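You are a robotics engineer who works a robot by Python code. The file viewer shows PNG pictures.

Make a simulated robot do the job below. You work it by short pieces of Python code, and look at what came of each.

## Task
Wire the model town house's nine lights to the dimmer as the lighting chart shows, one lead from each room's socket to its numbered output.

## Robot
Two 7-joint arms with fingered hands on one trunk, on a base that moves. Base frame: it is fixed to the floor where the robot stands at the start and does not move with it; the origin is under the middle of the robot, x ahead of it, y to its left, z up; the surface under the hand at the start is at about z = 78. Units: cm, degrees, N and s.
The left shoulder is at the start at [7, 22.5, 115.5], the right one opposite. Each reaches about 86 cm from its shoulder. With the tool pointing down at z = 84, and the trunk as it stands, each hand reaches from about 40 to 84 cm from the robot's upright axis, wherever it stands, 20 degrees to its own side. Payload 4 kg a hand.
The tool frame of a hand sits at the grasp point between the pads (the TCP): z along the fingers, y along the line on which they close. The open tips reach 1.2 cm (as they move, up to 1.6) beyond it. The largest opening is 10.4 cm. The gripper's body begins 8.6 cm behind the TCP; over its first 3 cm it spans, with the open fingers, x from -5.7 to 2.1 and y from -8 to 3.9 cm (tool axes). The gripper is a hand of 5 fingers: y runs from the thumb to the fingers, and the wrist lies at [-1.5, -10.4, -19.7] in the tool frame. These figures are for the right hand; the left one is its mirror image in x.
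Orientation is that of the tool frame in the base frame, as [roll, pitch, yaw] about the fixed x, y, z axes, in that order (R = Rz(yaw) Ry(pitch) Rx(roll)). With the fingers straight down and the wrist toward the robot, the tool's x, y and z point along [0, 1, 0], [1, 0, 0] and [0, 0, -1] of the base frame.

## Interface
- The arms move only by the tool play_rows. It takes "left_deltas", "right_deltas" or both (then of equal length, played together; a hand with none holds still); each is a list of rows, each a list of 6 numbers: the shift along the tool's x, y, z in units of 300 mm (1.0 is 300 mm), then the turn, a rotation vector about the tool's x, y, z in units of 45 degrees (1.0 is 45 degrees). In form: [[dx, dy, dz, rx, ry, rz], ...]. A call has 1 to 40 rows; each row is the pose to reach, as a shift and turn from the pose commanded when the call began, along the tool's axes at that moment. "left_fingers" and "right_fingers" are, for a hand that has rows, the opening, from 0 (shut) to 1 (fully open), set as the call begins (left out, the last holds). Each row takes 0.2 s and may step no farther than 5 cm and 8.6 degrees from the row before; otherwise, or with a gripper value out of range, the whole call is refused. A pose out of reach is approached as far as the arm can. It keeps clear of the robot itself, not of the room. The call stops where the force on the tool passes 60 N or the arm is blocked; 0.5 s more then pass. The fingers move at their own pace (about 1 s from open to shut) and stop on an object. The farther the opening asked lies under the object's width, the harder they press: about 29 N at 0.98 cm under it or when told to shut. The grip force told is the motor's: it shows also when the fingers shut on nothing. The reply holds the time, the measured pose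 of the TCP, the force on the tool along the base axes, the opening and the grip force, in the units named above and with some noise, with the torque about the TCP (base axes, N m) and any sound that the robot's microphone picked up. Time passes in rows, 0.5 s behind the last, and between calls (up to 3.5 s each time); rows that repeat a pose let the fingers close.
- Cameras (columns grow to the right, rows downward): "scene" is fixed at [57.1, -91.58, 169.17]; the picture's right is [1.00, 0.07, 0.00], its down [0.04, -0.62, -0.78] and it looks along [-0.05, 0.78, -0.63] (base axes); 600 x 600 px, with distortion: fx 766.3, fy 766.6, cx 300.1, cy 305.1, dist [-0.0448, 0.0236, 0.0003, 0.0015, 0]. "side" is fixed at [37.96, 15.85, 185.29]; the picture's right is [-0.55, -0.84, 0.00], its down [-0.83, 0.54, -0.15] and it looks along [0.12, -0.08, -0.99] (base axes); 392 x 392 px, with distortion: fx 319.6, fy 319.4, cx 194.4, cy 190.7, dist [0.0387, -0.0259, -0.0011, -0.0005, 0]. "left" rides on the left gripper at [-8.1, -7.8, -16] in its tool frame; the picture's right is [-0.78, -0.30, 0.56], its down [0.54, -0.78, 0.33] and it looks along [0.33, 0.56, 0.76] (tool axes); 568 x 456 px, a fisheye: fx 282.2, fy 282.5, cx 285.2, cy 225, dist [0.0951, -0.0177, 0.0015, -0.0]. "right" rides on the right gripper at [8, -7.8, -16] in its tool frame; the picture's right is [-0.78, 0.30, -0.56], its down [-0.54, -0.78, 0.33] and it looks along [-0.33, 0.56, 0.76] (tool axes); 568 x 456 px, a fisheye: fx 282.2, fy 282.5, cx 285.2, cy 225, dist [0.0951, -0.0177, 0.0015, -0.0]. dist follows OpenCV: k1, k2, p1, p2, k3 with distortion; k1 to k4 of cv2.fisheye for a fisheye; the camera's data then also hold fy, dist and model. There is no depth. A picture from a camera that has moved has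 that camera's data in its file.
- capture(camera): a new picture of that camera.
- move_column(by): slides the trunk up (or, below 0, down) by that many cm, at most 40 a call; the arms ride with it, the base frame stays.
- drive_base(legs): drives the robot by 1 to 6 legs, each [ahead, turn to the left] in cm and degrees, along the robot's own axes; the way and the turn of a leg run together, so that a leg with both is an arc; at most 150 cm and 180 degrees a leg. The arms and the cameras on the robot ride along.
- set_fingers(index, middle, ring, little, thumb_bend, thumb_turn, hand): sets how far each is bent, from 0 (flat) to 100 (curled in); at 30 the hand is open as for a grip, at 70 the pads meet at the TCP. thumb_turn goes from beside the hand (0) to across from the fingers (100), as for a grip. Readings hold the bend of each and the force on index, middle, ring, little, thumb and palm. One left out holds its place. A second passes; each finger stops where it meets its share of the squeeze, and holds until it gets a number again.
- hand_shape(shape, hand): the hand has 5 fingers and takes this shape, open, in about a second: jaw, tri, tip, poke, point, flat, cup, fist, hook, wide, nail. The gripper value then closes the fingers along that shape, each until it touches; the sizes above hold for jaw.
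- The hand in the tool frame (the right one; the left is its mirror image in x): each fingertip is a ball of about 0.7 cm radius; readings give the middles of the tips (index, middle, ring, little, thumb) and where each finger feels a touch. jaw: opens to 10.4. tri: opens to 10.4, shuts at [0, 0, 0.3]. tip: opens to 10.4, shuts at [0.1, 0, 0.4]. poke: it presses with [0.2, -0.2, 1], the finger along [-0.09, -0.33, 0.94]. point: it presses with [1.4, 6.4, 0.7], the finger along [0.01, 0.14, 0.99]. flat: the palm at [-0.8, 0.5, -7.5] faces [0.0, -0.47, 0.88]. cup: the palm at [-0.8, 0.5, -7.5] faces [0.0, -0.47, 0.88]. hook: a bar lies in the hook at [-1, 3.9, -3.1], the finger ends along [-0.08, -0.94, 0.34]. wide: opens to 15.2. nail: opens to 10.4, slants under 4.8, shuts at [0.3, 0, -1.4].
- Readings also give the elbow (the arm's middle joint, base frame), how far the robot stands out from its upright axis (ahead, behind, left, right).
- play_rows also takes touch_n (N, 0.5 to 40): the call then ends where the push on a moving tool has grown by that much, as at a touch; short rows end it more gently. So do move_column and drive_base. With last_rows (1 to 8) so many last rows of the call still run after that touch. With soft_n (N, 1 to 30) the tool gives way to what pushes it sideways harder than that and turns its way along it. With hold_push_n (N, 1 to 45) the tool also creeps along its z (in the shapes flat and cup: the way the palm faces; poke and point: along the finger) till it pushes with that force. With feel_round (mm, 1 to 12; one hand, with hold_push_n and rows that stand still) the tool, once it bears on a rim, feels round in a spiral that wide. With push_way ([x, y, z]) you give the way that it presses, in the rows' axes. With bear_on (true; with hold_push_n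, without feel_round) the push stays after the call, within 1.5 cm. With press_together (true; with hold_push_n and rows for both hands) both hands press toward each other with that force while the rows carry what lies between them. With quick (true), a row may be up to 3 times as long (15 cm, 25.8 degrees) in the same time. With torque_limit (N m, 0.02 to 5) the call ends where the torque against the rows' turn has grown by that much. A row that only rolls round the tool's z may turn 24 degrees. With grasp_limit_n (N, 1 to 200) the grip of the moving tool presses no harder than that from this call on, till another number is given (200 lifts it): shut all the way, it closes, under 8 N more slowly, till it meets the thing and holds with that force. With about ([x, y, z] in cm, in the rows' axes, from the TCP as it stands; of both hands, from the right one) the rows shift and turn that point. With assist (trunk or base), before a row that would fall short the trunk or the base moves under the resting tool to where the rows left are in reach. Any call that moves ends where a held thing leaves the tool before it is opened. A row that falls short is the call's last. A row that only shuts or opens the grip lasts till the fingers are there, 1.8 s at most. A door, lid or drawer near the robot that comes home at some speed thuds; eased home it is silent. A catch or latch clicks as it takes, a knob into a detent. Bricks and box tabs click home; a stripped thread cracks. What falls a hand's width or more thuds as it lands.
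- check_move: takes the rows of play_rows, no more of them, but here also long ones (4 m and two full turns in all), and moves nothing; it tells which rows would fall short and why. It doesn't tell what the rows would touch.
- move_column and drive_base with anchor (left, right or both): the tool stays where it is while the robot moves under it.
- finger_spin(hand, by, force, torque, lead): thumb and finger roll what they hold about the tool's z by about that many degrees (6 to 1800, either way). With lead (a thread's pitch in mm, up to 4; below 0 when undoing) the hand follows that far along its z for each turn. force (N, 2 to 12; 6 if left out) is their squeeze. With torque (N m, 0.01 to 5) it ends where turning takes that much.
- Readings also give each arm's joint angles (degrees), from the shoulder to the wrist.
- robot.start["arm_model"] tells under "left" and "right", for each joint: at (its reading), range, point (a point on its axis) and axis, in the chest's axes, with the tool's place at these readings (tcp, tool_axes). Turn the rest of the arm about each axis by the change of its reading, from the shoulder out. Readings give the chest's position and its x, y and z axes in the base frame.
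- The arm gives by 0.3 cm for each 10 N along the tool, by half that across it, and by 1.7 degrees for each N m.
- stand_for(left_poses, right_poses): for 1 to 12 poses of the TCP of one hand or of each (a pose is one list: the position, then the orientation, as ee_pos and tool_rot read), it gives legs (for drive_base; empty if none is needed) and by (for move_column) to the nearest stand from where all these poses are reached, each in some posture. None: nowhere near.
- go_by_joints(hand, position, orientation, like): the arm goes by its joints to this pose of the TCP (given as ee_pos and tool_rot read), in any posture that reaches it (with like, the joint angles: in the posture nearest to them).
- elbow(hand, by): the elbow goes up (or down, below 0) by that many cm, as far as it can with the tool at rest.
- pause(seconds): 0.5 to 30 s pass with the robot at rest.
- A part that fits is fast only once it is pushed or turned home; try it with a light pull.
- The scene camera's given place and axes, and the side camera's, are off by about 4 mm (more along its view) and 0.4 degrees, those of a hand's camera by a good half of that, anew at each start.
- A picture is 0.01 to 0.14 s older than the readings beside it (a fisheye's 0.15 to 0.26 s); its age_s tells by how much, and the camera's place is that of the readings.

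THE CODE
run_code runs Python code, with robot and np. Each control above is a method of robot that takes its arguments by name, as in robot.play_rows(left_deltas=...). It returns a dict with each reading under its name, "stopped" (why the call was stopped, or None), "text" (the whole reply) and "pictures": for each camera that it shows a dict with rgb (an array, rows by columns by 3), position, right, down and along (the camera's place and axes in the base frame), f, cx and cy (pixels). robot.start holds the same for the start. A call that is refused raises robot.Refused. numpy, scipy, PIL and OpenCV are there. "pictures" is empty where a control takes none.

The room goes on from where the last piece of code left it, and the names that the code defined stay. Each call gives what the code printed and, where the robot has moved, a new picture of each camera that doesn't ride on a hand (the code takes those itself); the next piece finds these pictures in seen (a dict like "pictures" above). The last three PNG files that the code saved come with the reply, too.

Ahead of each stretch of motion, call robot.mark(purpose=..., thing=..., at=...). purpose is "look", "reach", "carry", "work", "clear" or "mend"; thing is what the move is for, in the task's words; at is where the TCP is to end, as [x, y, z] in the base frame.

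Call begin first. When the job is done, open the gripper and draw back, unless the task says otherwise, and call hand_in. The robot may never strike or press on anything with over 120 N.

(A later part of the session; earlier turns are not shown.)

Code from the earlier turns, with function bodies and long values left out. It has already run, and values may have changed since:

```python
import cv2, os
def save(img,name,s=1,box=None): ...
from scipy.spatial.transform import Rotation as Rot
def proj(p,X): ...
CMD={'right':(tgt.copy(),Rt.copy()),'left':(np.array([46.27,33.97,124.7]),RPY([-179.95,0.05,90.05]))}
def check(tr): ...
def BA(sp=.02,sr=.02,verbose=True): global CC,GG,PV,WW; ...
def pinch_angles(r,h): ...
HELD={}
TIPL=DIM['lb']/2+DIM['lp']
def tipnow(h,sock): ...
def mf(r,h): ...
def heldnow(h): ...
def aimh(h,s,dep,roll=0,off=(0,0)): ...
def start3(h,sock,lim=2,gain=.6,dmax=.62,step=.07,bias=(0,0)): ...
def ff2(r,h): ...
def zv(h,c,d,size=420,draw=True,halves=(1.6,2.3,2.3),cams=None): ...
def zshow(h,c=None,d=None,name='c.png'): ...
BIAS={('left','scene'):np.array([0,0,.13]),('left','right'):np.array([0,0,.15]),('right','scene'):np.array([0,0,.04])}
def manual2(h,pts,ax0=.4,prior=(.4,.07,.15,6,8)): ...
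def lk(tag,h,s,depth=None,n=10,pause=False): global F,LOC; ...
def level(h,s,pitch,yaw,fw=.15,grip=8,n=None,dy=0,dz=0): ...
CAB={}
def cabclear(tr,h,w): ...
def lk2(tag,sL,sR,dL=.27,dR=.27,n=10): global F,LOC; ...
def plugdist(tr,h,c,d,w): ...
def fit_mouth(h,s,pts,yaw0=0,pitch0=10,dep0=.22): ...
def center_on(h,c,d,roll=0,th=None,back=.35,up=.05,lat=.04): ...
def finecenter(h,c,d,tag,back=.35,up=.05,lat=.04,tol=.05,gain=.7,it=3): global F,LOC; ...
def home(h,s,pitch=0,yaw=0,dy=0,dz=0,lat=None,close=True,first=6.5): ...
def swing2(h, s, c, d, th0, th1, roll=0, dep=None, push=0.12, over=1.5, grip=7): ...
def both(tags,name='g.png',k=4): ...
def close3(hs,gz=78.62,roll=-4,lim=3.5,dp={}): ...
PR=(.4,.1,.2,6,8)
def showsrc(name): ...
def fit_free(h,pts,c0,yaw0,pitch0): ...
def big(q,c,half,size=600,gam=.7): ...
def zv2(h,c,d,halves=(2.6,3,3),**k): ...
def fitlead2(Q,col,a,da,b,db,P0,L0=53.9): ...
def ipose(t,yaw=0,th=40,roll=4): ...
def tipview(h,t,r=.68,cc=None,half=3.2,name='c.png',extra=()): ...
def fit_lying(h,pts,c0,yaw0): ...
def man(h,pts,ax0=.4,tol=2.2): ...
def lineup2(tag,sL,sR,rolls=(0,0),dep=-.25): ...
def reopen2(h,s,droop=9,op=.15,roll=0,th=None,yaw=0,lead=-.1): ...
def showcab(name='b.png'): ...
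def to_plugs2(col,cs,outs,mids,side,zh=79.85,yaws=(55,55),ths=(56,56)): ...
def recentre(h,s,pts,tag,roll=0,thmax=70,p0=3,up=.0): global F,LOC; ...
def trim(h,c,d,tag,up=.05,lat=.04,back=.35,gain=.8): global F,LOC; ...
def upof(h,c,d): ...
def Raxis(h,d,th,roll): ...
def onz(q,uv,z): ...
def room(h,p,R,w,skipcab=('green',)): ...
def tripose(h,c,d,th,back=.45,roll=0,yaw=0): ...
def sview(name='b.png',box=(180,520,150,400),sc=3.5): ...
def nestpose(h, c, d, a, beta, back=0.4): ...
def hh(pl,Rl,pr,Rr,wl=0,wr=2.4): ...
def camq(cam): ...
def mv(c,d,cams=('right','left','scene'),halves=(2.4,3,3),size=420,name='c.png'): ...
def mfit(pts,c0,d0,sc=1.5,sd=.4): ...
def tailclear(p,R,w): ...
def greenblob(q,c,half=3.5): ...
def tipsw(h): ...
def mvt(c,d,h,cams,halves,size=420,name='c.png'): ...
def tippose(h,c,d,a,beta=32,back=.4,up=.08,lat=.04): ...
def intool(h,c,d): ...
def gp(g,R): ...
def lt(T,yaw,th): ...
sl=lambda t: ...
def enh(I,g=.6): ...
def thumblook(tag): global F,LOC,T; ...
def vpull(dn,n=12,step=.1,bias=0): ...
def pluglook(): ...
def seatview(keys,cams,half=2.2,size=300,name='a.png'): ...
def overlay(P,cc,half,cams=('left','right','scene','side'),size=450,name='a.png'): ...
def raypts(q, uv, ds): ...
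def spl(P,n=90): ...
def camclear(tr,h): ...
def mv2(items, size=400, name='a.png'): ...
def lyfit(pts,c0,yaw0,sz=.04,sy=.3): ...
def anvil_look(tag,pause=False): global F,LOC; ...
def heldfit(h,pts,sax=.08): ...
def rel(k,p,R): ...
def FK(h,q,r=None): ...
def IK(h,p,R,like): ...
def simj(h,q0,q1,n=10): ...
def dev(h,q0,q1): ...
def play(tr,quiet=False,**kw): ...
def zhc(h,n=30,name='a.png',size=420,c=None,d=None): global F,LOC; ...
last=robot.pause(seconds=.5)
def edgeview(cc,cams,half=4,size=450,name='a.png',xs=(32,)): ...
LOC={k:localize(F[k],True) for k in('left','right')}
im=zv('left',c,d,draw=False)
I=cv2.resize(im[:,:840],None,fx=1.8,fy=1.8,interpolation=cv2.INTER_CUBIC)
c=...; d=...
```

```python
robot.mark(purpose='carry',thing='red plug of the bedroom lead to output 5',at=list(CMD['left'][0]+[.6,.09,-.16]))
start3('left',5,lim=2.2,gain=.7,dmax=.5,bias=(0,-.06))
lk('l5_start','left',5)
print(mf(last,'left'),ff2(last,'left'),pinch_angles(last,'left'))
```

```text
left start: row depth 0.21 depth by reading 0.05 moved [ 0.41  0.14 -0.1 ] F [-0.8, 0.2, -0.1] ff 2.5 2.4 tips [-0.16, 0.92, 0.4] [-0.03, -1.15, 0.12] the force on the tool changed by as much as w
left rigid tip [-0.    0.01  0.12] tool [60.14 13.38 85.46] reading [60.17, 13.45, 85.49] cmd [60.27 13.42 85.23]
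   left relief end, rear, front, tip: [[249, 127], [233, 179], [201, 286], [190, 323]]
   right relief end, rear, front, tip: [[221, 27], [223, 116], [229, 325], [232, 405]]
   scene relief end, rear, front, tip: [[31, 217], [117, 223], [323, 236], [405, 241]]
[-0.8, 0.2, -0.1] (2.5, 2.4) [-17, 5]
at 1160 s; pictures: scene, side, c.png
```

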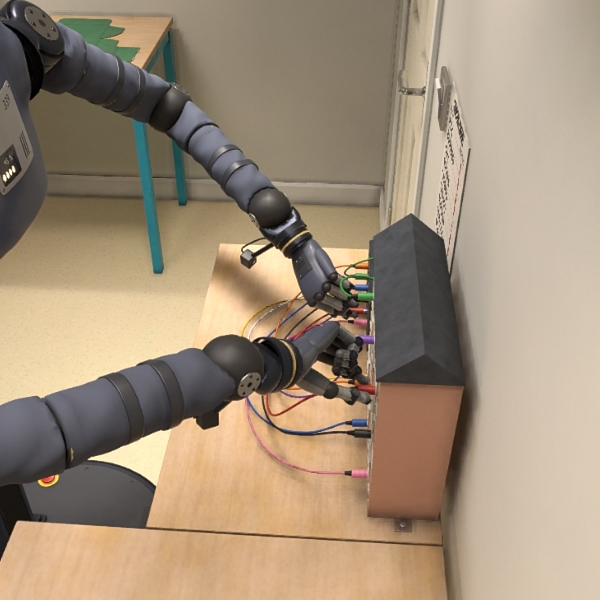

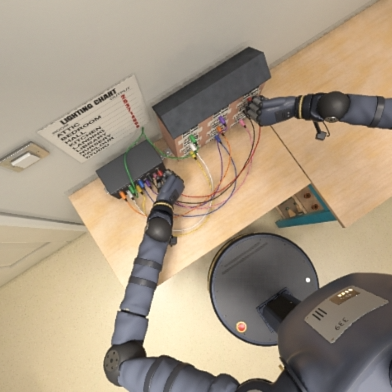

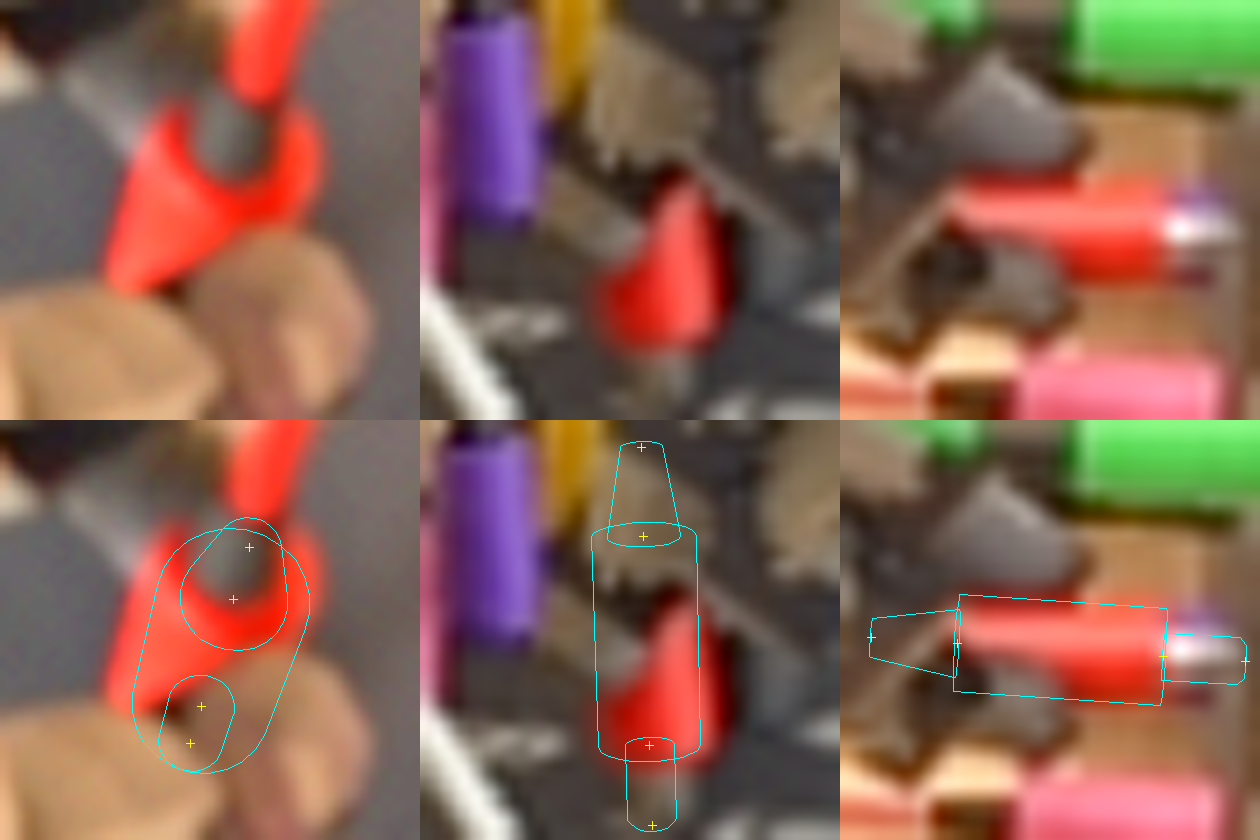

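```python
c,d=manual2('left',[('left',-2.2,262,82,7),('left',-1.2,238,140,4),('left',1.2,172,272,8),('right',1.2,243,328,6),('right',2.15,240,405,8),('scene',-1.2,112,222,7),('scene',1.2,322,228,5),('scene',2.15,402,230,6)],.47,prior=(.4,.15,.3,12,15))
print(tipnow('left',5), upof('left',c,d))
zhc('left',30)
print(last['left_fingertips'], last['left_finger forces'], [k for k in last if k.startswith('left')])
showsrc('nudge'); showsrc('pinch_angles')
```

```text
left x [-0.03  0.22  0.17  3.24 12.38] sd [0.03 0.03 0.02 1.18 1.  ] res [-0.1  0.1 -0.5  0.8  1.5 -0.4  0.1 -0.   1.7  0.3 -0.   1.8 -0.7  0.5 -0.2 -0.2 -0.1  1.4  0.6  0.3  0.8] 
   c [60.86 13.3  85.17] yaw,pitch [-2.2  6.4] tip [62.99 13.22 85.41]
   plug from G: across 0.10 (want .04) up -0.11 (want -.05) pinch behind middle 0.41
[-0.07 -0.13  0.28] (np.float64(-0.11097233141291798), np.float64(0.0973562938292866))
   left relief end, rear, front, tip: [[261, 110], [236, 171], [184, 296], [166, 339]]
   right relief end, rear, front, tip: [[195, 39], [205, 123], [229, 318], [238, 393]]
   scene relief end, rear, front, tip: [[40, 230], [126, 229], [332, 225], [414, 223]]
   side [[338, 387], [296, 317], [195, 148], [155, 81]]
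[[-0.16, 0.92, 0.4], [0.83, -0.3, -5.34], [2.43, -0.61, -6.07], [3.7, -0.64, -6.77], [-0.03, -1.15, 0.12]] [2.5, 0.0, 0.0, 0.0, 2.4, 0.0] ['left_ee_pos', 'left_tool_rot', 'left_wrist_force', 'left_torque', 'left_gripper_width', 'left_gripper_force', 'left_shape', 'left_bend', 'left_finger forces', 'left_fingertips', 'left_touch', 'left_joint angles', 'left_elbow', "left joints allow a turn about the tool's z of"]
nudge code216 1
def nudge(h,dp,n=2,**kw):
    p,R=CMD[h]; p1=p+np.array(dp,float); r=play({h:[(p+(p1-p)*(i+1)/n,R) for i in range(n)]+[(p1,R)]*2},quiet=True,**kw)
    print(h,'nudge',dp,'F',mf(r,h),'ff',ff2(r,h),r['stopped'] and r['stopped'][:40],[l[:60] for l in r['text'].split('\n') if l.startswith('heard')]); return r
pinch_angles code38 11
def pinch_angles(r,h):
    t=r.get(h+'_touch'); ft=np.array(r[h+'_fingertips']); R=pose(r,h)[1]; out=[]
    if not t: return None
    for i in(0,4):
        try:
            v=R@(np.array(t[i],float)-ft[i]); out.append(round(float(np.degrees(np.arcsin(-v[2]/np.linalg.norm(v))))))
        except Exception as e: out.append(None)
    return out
at 1160 s; pictures: a.png
```

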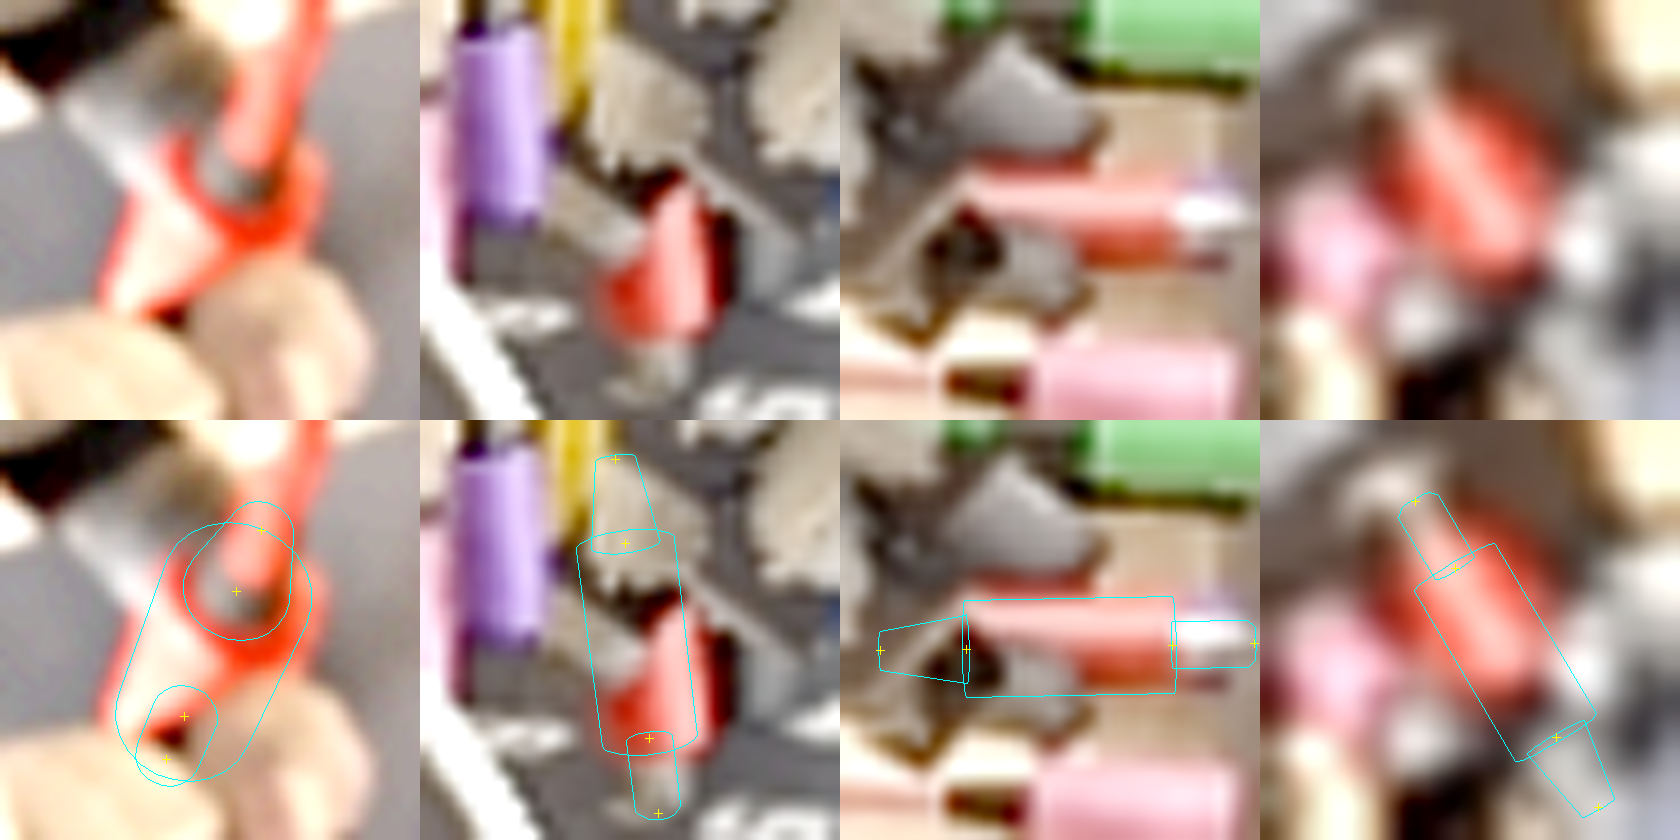

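```python
showsrc('lineup'); showsrc('aimh')
c,d=manual2('left',[('left',-2.2,254,122,9),('left',-1.2,241,172,4),('left',1.2,169,300,7),('right',1.2,245,322,6),('right',2.15,247,392,7),('scene',-1.2,125,216,7),('scene',1.2,332,216,5),('scene',2.15,412,213,6)],.47,prior=(.4,.15,.3,12,15))
print(tipnow('left',5), upof('left',c,d))
p,R=aimh('left',5,-.25,4); print((p-CMD['left'][0]).round(2), np.degrees(Rot.from_matrix(R@CMD['left'][1].T).as_rotvec()).round(1))
print(CMD['left'][0], LOC['left'][1], last['left_ee_pos'], np.degrees(Rot.from_matrix(LOC['left'][2]@CMD['left'][1].T).as_rotvec()).round(1))
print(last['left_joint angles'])
```

```text
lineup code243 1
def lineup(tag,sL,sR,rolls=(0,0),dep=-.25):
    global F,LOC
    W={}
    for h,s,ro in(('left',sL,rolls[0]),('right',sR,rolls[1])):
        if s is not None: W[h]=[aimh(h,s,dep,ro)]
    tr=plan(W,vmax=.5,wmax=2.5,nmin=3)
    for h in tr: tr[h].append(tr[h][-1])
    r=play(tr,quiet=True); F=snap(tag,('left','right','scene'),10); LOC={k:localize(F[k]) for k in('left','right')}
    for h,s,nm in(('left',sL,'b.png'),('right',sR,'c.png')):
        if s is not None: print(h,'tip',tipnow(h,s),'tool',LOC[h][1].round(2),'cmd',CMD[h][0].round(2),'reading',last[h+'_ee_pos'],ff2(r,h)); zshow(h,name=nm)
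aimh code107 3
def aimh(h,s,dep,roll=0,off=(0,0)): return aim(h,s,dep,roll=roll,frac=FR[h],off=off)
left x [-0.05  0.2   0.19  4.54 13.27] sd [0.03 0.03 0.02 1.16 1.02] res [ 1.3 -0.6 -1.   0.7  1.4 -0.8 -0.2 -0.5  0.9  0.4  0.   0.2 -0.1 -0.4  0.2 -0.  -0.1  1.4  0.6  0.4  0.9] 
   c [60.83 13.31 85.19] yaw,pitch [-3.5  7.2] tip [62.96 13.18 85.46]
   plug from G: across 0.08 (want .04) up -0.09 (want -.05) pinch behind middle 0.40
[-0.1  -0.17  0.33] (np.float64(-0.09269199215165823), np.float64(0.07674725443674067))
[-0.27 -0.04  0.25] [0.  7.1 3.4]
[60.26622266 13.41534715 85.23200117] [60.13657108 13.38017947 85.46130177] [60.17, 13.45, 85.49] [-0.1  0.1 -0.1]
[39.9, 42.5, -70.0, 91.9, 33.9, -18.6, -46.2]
at 1160 s; pictures: none, as the robot has not moved
```

```python
hh='left'; p,R=CMD[hh]
tip_rel=R@(HELD[hh][0]+HELD[hh][1]*TIPL)
Q=Rot.from_rotvec(np.radians([0,7.2,3.0])).as_matrix()
want=np.array([-.22,.14,-.31]); p1=p+want-(Q@tip_rel-tip_rel); print((p1-p).round(2))
robot.mark(purpose='mend',thing='red plug: line its pin up with output 5',at=list(p1))
tr=[(p+[-.15,0,0],R)]
for s in (.33,.66,1,1,1):
    Qs=Rot.from_rotvec(np.radians([0,7.2,3.0])*s).as_matrix(); tr.append((p+np.array([-.22,(p1-p)[1]*s,(p1-p)[2]*s]),Qs@R))
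r=play({hh:tr},quiet=True)
lk('l5_re','left',5); print(mf(last,'left'),ff2(last,'left'),pinch_angles(last,'left'))
```

```text
[-0.2  -0.01  0.04]
left rigid tip [-0.42 -0.06 -0.04] tool [59.83 13.34 85.44] reading [59.9, 13.33, 85.51] cmd [60.05 13.41 85.28]
   left relief end, rear, front, tip: [[274, 116], [246, 175], [188, 295], [168, 336]]
   right relief end, rear, front, tip: [[219, 37], [221, 121], [226, 314], [229, 388]]
   scene relief end, rear, front, tip: [[38, 222], [124, 226], [331, 235], [413, 239]]
[-0.33, -0.01, 0.09] (2.5, 2.6) [21, 18]
at 1162 s; pictures: scene, side, c.png
```

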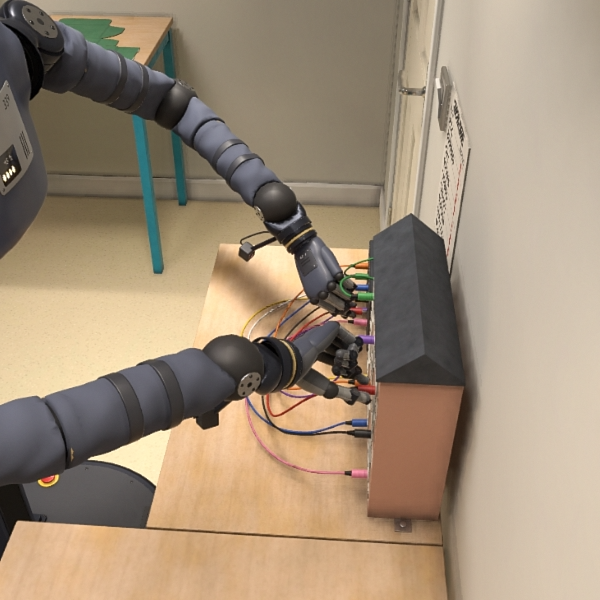

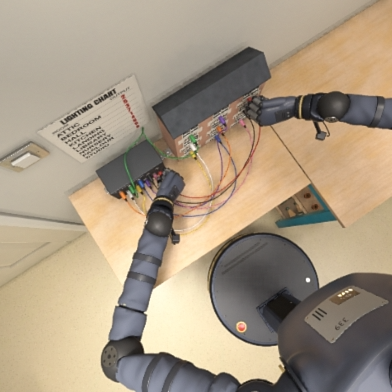

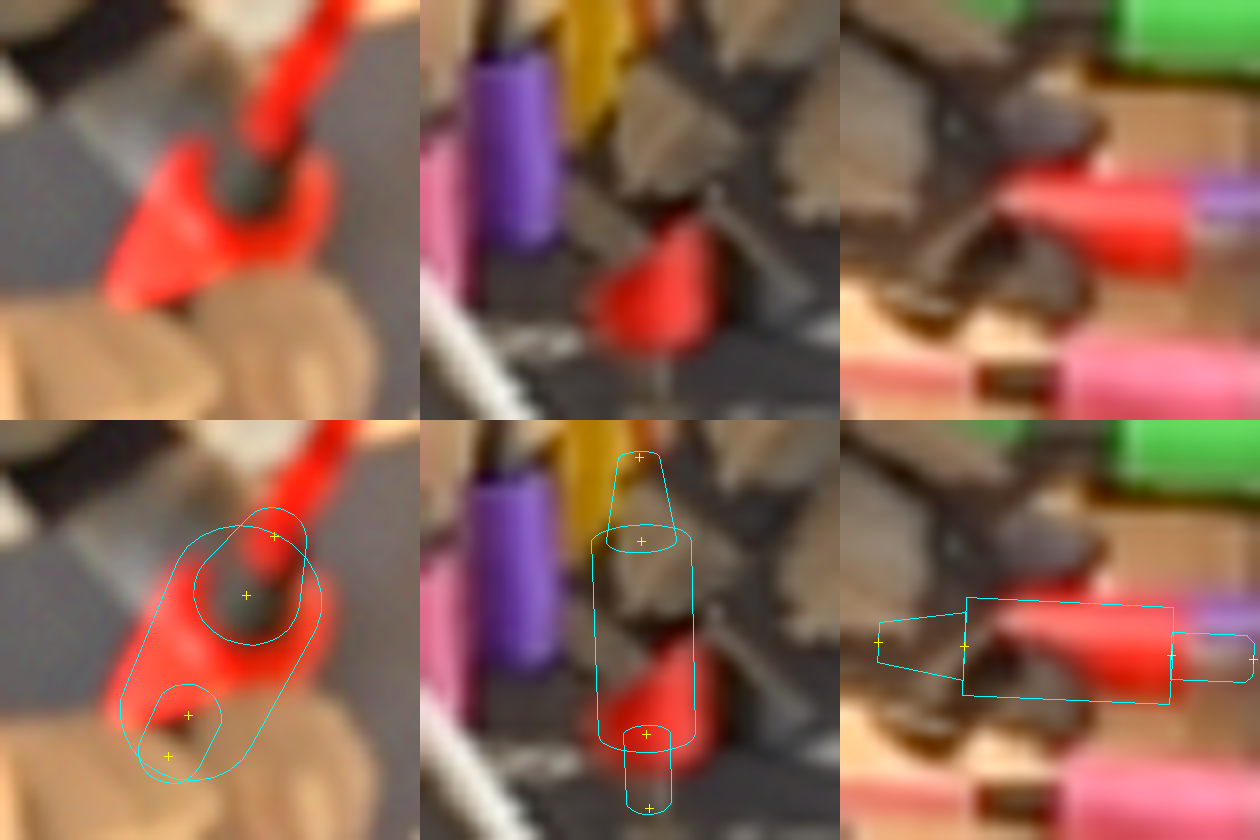

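```python
c,d=manual2('left',[('left',-2.2,272,128,8),('left',-1.2,251,183,4),('left',1.2,173,292,7),('right',1.2,233,332,6),('right',2.15,236,402,8),('scene',-1.2,137,218,8),('scene',1.2,345,228,5),('scene',2.15,419,236,8)],.47,prior=(.4,.15,.3,12,15))
print(tipnow('left',5), upof('left',c,d))
zhc('left',40)
print(last['left_fingertips'], last['left_touch'], last['left_gripper_force'], last['left_gripper_width'])
```

```text
left x [ 0.08  0.2   0.21  6.84 14.62] sd [0.04 0.03 0.02 1.19 1.04] res [ 1.   0.2 -0.8  0.   1.1  0.1  0.7 -0.6  0.4  0.2 -0.1  0.2 -0.3  0.6  0.8 -0.1  0.2  1.3  0.7  0.6  1. ] 
   c [60.63 13.27 85.07] yaw,pitch [-2.6  1.2] tip [62.77 13.17 85.11]
   plug from G: across 0.09 (want .04) up -0.11 (want -.05) pinch behind middle 0.54
[-0.29 -0.18 -0.01] (np.float64(-0.11357625832619869), np.float64(0.08834979252485745))
   left relief end, rear, front, tip: [[280, 121], [248, 174], [180, 283], [157, 321]]
   right relief end, rear, front, tip: [[216, 34], [219, 118], [225, 314], [228, 389]]
   scene relief end, rear, front, tip: [[35, 208], [121, 213], [328, 225], [410, 229]]
   side [[322, 401], [281, 331], [182, 164], [143, 98]]
[[-0.11, 0.95, 0.29], [0.83, -0.3, -5.34], [2.43, -0.61, -6.07], [3.7, -0.64, -6.77], [0.12, -1.09, 0.33]] [[-0.18, 0.65, 0.42], None, None, None, [0.01, -0.51, 0.42]] 3.0 0.29
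at 1162 s; pictures: a.png
```

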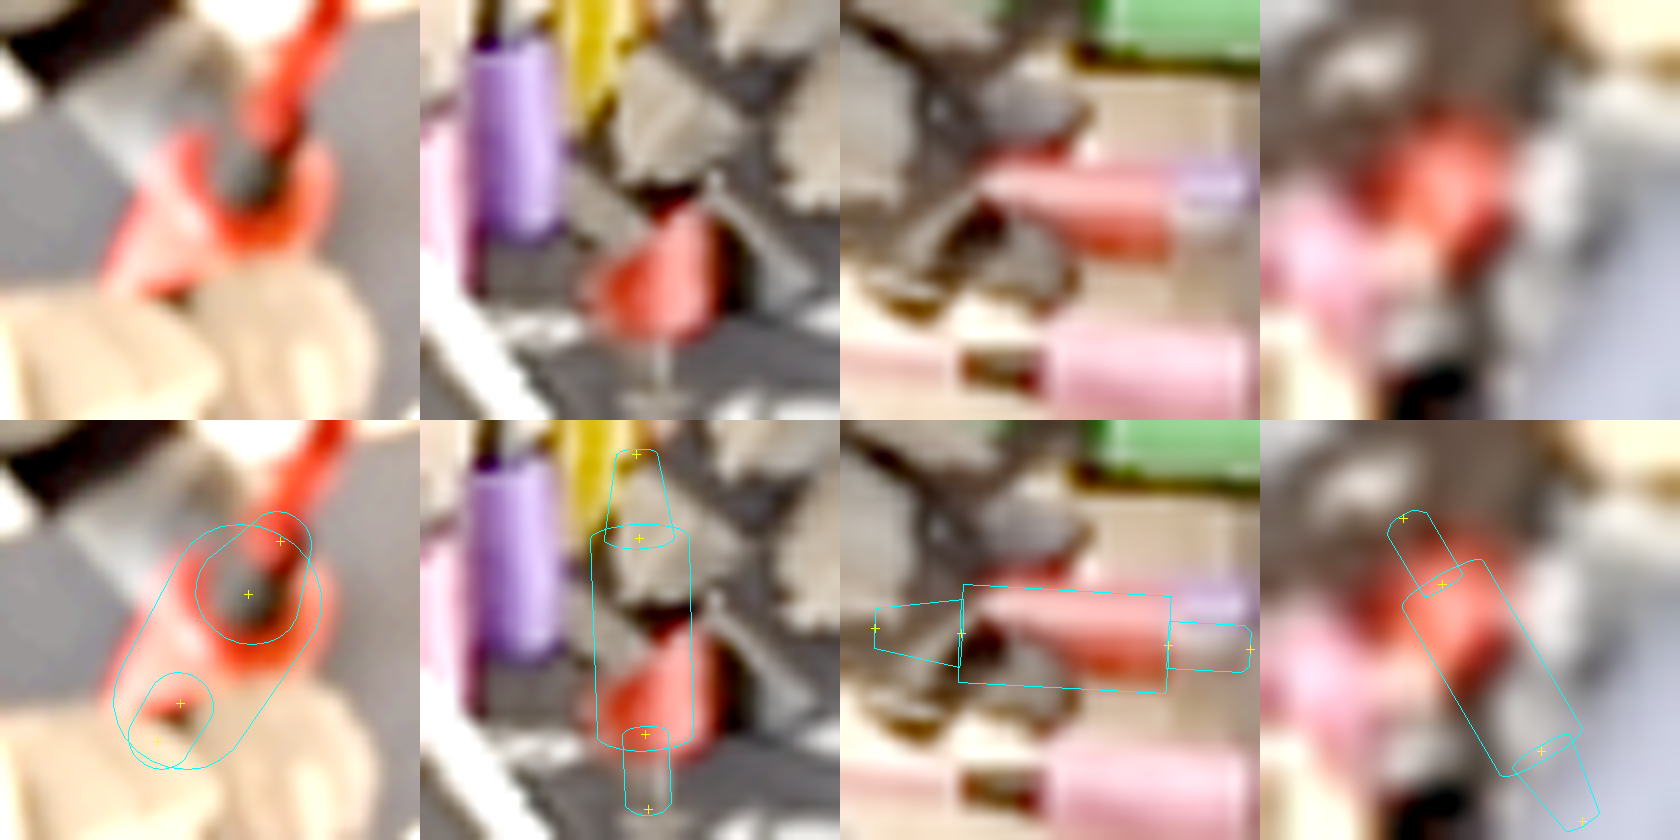

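```python
robot.mark(purpose='carry',thing='red plug of the bedroom lead to output 5',at=list(CMD['left'][0]+[.55,.14,-.02]))
start3('left',5,lim=2.2,gain=.8,dmax=.45,bias=(0,-.04))
lk('l5_start2','left',5)
print(mf(last,'left'),ff2(last,'left'),pinch_angles(last,'left'))
```

```text
left start: row depth 0.21 depth by reading 0.09 moved [ 0.38  0.18 -0.16] F [-1.1, -0.8, 0.0] ff 3.0 2.6 tips [-0.11, 0.95, 0.29] [0.12, -1.09, 0.33] the force on the tool changed by as much as w
left rigid tip [ 0.15 -0.04 -0.01] tool [60.26 13.48 85.44] reading [60.28, 13.51, 85.35] cmd [60.47 13.55 85.25]
   left relief end, rear, front, tip: [[280, 121], [248, 174], [180, 283], [157, 321]]
   right relief end, rear, front, tip: [[222, 31], [224, 120], [231, 326], [234, 405]]
   scene relief end, rear, front, tip: [[28, 217], [114, 222], [320, 233], [402, 238]]
[-1.1, -0.8, 0.0] (3.0, 2.6) [15, 15]
at 1163 s; pictures: scene, side, c.png
```

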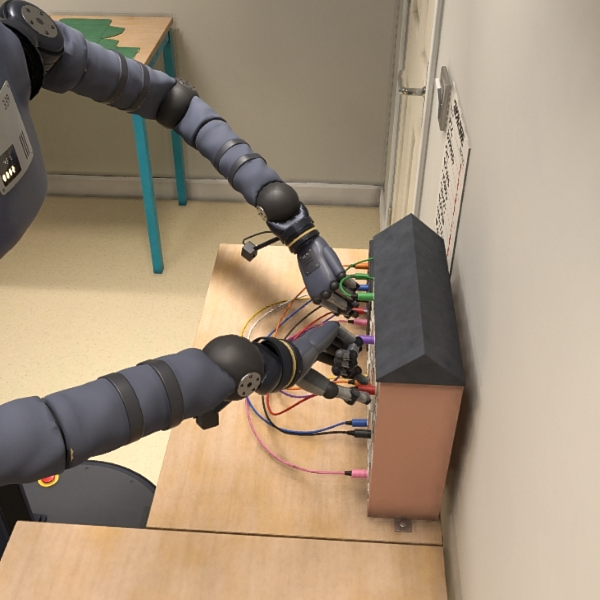

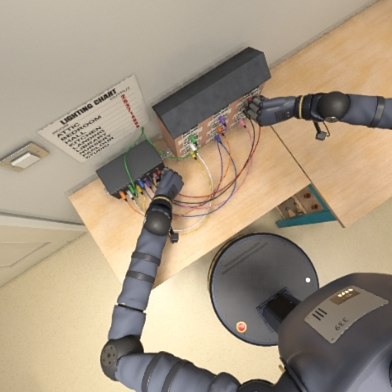

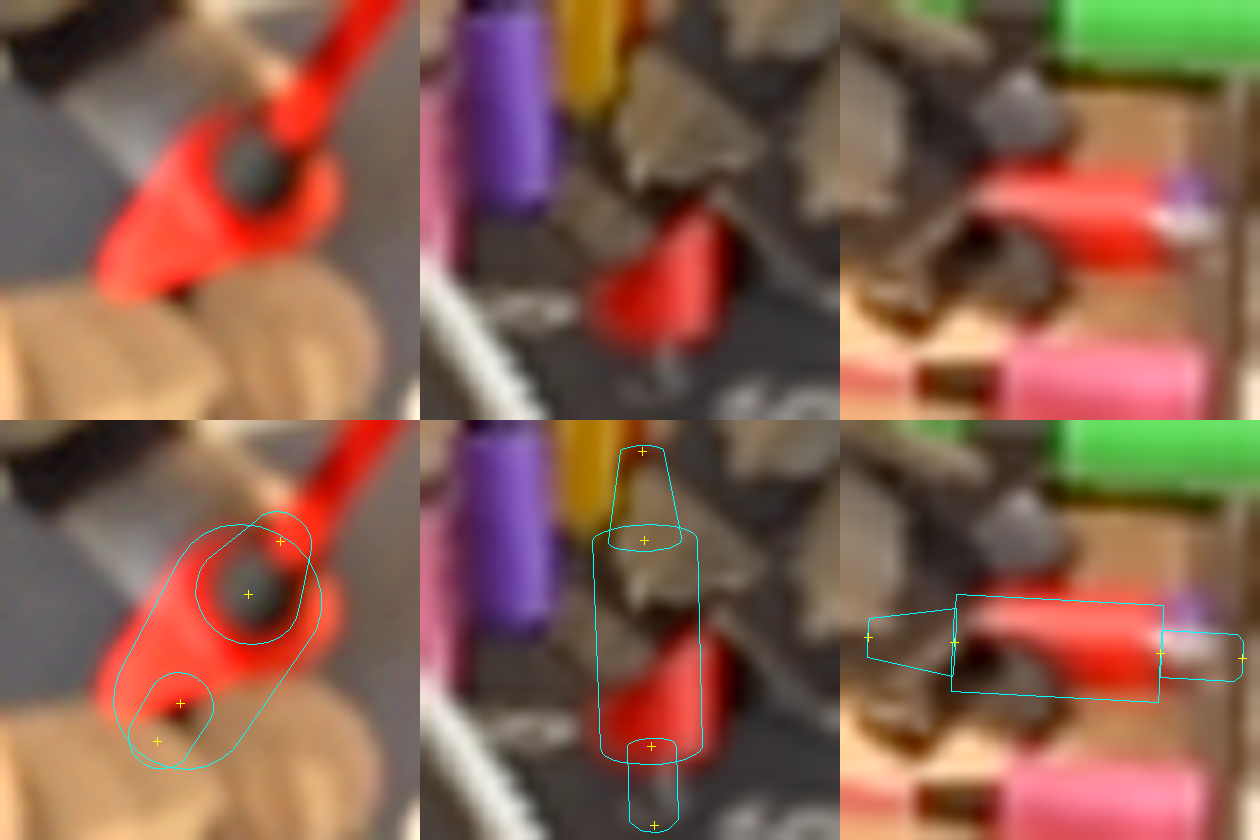

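```python
c,d=manual2('left',[('left',-2.2,294,120,8),('left',-1.2,256,173,4),('left',1.2,162,277,7),('right',1.2,237,328,6),('right',2.15,238,402,8),('scene',-1.2,117,215,8),('scene',1.2,320,220,5),('scene',2.15,402,224,8)],.47,prior=(.4,.15,.3,12,15))
print(tipnow('left',5), upof('left',c,d))
zhc('left',50)
q=LOC['right'][0]; uv=proj(q,WW[5]); m=12; u0,v0=int(uv[0])-m,int(uv[1])-m; k=600/(2*m)
I=q['rgb'][v0:v0+2*m,u0:u0+2*m].astype(float).mean(2); I=np.clip((I-np.percentile(I,2))/(np.percentile(I,90)-np.percentile(I,2))*220,0,255).astype(np.uint8)
im=cv2.cvtColor(cv2.resize(I,(600,600),interpolation=cv2.INTER_CUBIC),cv2.COLOR_GRAY2RGB); im2=im.copy()
an=np.linspace(0,2*np.pi,30)[:,None]; ring=np.cos(an)*[0,1,0]+np.sin(an)*[0,0,1]
for rr in(.3,.55):
    for p_ in (proj(q,WW[5]+ring*rr)-[u0,v0]+.5)*k-.5: cv2.circle(im2,tuple(np.round(p_).astype(int).tolist()),2,(255,0,0),-1)
save(np.hstack([im,im2]),'b.png')
```

```text
left x [ 0.06  0.22  0.2   8.51 17.2 ] sd [0.04 0.03 0.02 1.21 1.07] res [ 0.   0.3 -0.2  0.   1.7  0.1  1.4 -0.   1.5  0.8 -0.5  0.1 -0.2  0.9 -0.1  0.5  0.2  1.5  0.7  0.7  1.1] 
   c [61.04 13.39 85.07] yaw,pitch [-4.3  3.5] tip [63.18 13.23 85.2 ]
   plug from G: across 0.10 (want .04) up -0.14 (want -.05) pinch behind middle 0.52
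[ 0.12 -0.12  0.07] (np.float64(-0.13590428064317672), np.float64(0.09537866882939212))
   left relief end, rear, front, tip: [[294, 122], [255, 173], [174, 278], [146, 314]]
   right relief end, rear, front, tip: [[215, 28], [220, 117], [233, 326], [238, 407]]
   scene relief end, rear, front, tip: [[42, 221], [127, 225], [333, 233], [415, 237]]
   side [[318, 382], [278, 311], [184, 140], [147, 72]]
at 1163 s; pictures: a.png, b.png
```

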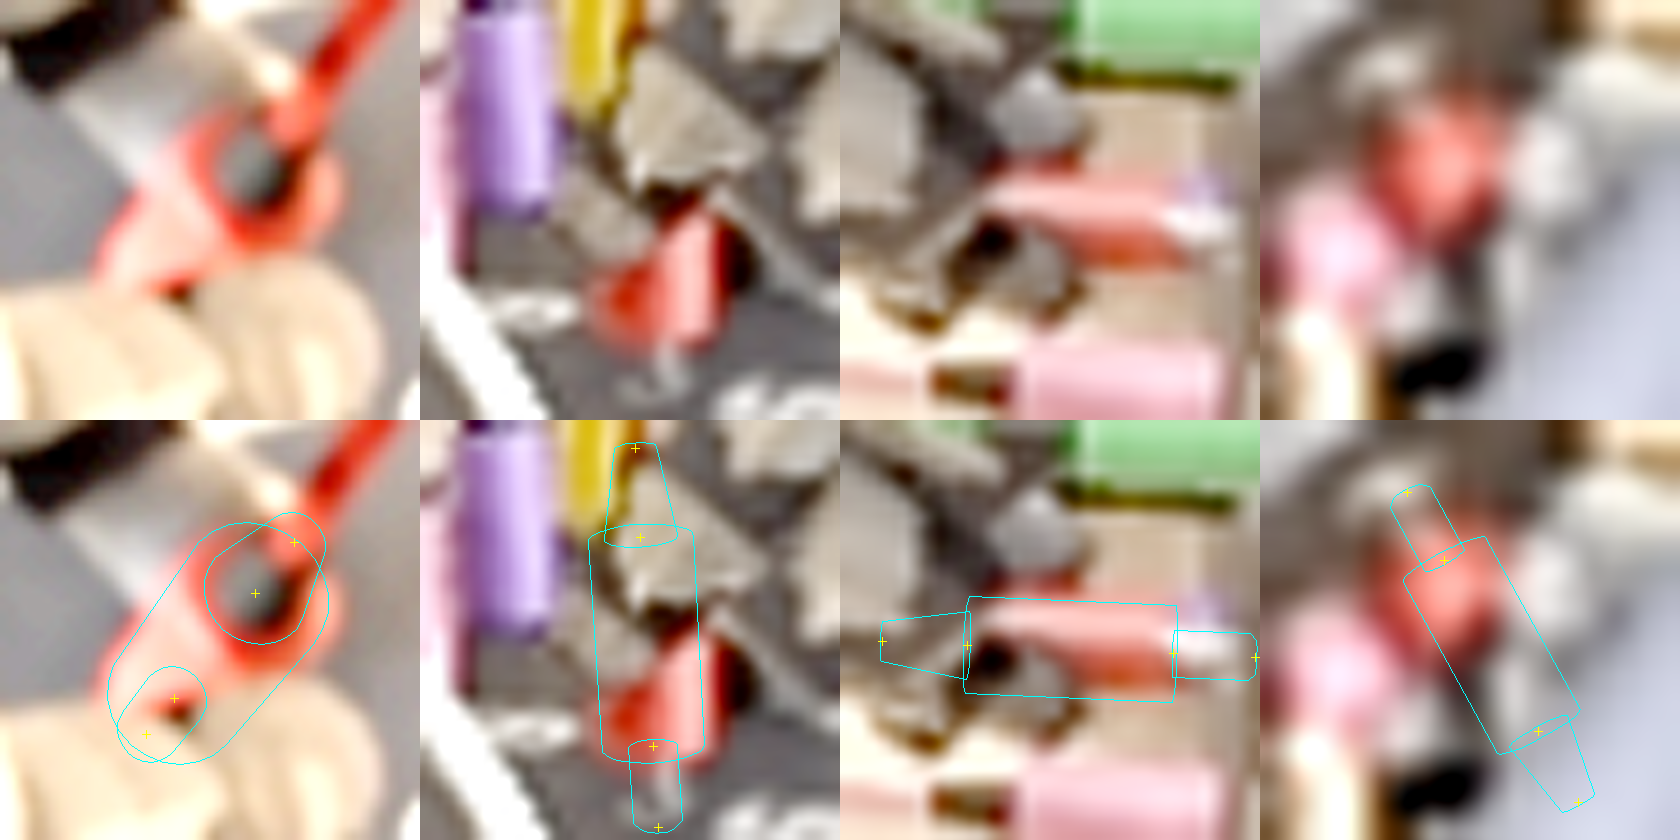

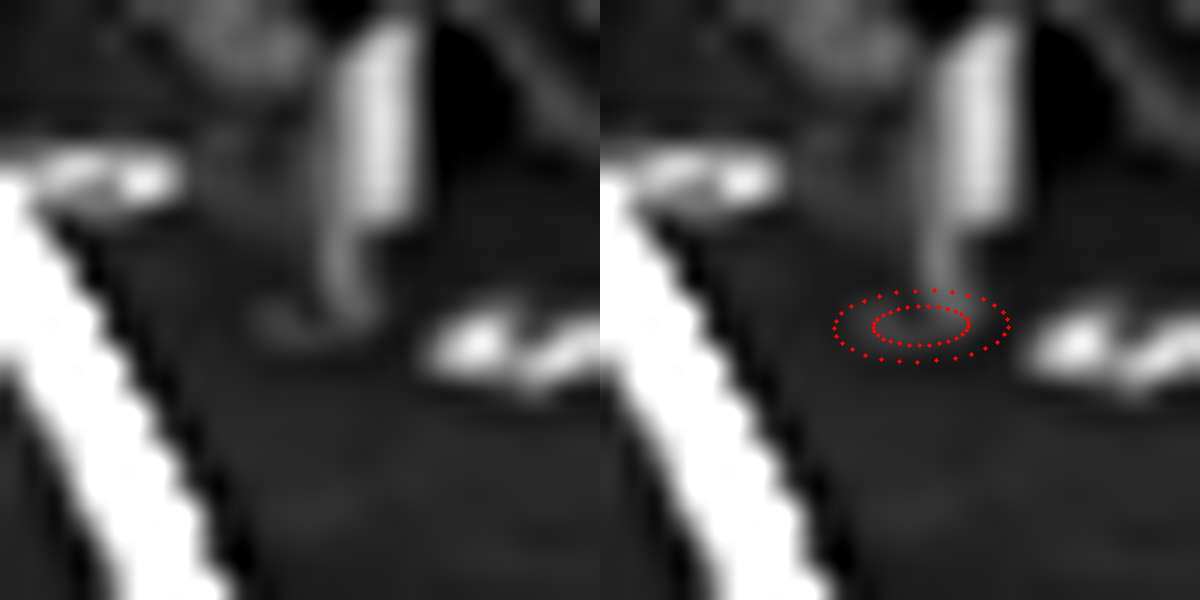

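```python
robot.mark(purpose='work',thing='push the red plug home into output 5',at=list(CMD['left'][0]+[.8,0,0]))
level('left',5,3.5,4.5,fw=.15,grip=6,dy=.03,dz=-.03)
lk('l5_lev','left',5)
print(mf(last,'left'),ff2(last,'left'),pinch_angles(last,'left'))
```

```text
left level F [-1.4, -0.7, 0.0] ff (5.4, 5.0) None
left rigid tip [ 0.26 -0.03  0.03] tool [60.41 13.35 85.59] reading [60.39, 13.42, 85.62] cmd [60.62 13.37 85.39]
   left relief end, rear, front, tip: [[294, 122], [255, 173], [174, 278], [146, 314]]
   right relief end, rear, front, tip: [[214, 33], [216, 121], [221, 323], [223, 401]]
   scene relief end, rear, front, tip: [[37, 218], [123, 222], [330, 231], [412, 235]]
[-1.4, -0.7, 0.0] (5.4, 5.0) [17, 8]
at 1164 s; pictures: scene, side, c.png
```

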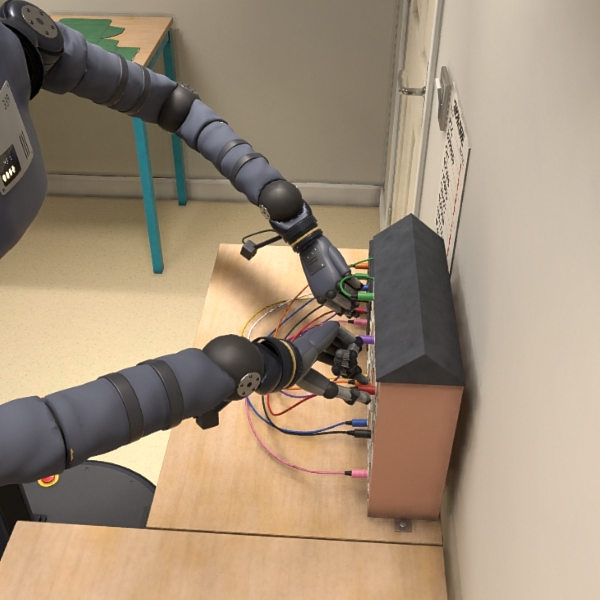

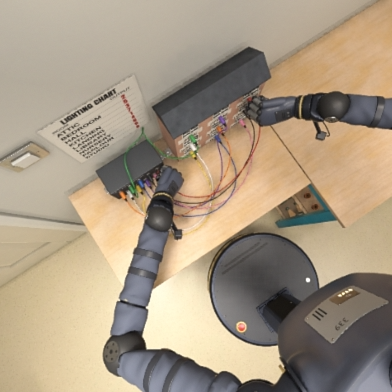

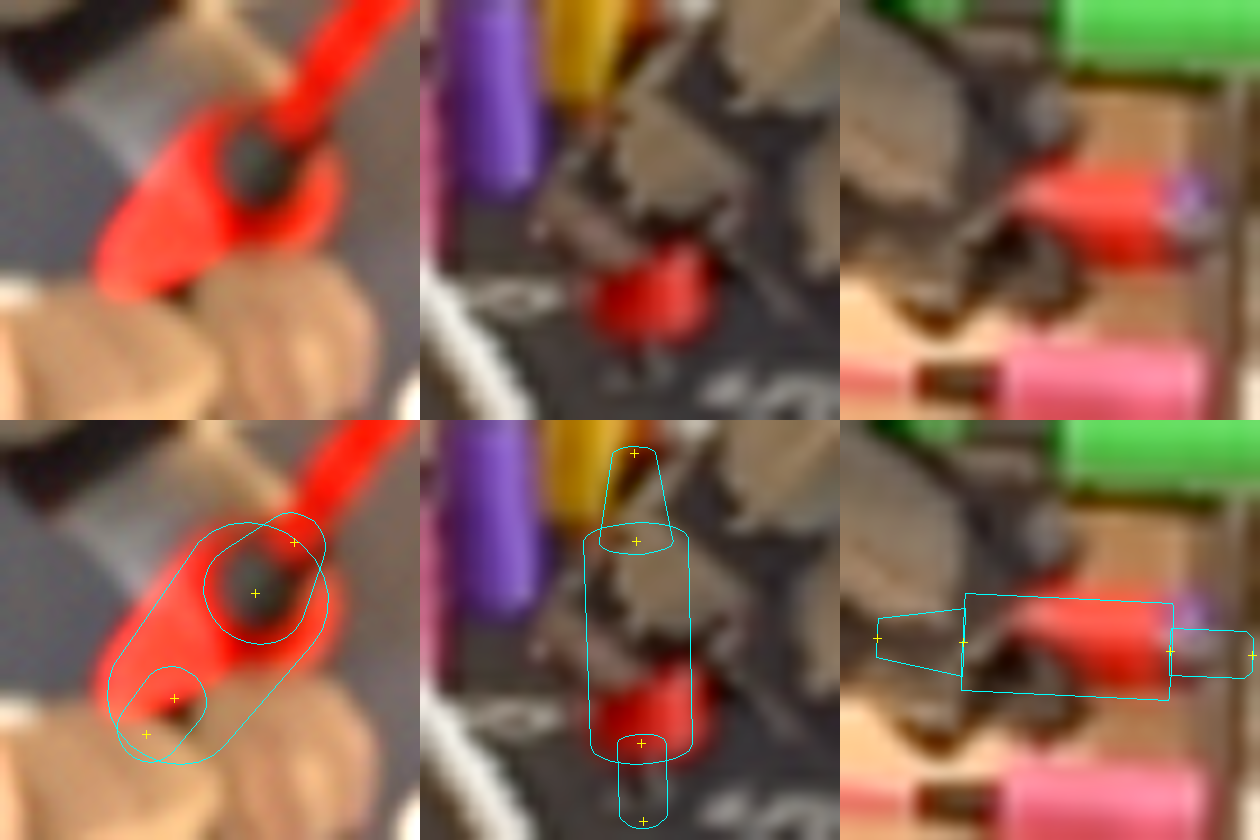

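```python
for n in ['room','check','cabclear','camclear','G2','Rplug','plan','play','press4','fing']: showsrc(n)
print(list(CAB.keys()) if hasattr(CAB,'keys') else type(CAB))
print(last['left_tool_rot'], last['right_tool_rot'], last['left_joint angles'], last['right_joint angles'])
```

```text
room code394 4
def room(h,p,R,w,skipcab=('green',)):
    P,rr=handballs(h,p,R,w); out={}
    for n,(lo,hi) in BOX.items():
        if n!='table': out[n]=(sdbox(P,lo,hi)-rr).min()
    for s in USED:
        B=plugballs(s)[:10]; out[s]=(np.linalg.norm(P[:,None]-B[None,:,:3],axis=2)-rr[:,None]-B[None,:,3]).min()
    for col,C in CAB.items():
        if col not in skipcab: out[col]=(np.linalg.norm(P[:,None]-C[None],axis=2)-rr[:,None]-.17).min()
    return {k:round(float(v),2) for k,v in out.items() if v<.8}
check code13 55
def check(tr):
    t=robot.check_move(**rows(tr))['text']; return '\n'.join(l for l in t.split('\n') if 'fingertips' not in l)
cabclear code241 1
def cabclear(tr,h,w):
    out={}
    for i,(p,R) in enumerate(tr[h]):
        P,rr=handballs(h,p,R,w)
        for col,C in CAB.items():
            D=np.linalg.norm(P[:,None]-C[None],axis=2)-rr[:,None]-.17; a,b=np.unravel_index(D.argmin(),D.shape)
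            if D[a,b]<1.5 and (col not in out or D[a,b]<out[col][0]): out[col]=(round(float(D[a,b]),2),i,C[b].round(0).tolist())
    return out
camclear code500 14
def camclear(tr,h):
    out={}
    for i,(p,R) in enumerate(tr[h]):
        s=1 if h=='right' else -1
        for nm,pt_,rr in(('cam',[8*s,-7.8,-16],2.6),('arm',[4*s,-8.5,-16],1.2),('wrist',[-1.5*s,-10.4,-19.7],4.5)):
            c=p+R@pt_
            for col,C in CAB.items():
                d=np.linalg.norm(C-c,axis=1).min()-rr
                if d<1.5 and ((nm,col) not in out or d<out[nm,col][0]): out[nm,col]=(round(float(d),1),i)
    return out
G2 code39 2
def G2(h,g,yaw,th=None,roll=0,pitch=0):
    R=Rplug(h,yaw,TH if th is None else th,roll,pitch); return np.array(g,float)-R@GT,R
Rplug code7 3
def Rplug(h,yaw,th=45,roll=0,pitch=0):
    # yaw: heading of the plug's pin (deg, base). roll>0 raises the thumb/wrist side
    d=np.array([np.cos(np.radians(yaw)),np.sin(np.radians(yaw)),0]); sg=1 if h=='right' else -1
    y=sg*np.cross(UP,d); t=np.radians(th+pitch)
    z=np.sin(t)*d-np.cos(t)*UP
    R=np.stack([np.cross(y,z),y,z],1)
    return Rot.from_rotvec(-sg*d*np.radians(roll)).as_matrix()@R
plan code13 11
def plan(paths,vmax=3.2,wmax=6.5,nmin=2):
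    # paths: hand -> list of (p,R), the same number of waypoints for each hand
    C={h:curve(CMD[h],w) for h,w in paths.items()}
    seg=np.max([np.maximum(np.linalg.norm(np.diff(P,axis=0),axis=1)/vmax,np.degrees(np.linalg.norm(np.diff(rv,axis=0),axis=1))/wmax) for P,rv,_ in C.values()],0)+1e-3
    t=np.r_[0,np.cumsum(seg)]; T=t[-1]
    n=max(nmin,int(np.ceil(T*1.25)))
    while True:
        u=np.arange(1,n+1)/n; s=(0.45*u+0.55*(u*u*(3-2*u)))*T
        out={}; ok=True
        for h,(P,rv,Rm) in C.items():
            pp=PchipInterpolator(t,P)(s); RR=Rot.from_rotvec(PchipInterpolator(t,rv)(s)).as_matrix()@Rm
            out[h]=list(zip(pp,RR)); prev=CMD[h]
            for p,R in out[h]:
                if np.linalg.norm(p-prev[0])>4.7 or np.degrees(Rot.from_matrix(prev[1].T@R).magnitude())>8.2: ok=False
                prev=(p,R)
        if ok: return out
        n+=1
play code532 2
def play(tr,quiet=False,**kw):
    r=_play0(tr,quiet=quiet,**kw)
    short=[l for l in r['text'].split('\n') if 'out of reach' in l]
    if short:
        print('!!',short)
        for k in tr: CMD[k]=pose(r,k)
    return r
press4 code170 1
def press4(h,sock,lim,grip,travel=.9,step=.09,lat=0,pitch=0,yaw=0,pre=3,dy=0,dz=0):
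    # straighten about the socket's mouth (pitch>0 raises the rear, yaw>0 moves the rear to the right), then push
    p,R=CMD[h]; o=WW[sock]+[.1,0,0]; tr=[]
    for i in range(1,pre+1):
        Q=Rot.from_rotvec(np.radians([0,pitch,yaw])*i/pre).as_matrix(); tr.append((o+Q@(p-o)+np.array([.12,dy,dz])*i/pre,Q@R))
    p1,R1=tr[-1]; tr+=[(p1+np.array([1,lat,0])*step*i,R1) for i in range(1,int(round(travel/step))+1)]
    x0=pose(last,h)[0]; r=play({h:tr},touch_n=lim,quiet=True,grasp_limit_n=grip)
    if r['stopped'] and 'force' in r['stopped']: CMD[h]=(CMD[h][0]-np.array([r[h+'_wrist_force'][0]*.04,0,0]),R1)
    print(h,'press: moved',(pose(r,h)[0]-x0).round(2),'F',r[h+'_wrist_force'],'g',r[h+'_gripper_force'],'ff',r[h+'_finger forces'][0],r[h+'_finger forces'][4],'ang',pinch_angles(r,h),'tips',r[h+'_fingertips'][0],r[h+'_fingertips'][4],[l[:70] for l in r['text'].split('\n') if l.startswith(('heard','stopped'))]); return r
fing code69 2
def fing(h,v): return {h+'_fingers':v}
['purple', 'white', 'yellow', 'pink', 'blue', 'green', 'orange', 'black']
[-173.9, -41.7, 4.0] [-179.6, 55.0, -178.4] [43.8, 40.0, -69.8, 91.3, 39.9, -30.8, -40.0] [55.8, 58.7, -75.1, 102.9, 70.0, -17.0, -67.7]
at 1164 s; pictures: none, as the robot has not moved
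```

```python
p,R=LOC['left'][1],LOC['left'][2]
for dx in(0,.4,.8,1.0): print(dx,room('left',p+[dx,0,0],R,.03,skipcab=()))
print(check({'left':[(CMD['left'][0]+[1.0,0.1,0],CMD['left'][1])]}))
c,d=fit_mouth('left',5,[('left',-2.2,294,118,8),('left',-1.2,256,170,4),('left',1.2,162,277,7),('right',1.2,228,325,6),('scene',1.2,327,217,5)],0,0,.22)
```

```text
0 {}
0.4 {'green': 0.73}
0.8 {'green': 0.47}
1.0 {'dimmer': 0.63, 'green': 0.31}
every row is in reach
res [ 0.  -0.  -0.2  0.   1.7  0.1  1.1 -0.3  0.3  0.9  0.   0.   0.2 -0.3  0.9] c [61.15 13.32 85.17] yaw,pitch 0.5 0.1 depth 0.24 rear-axis [-0.04  0.04]
at 1164 s; pictures: scene, side
```

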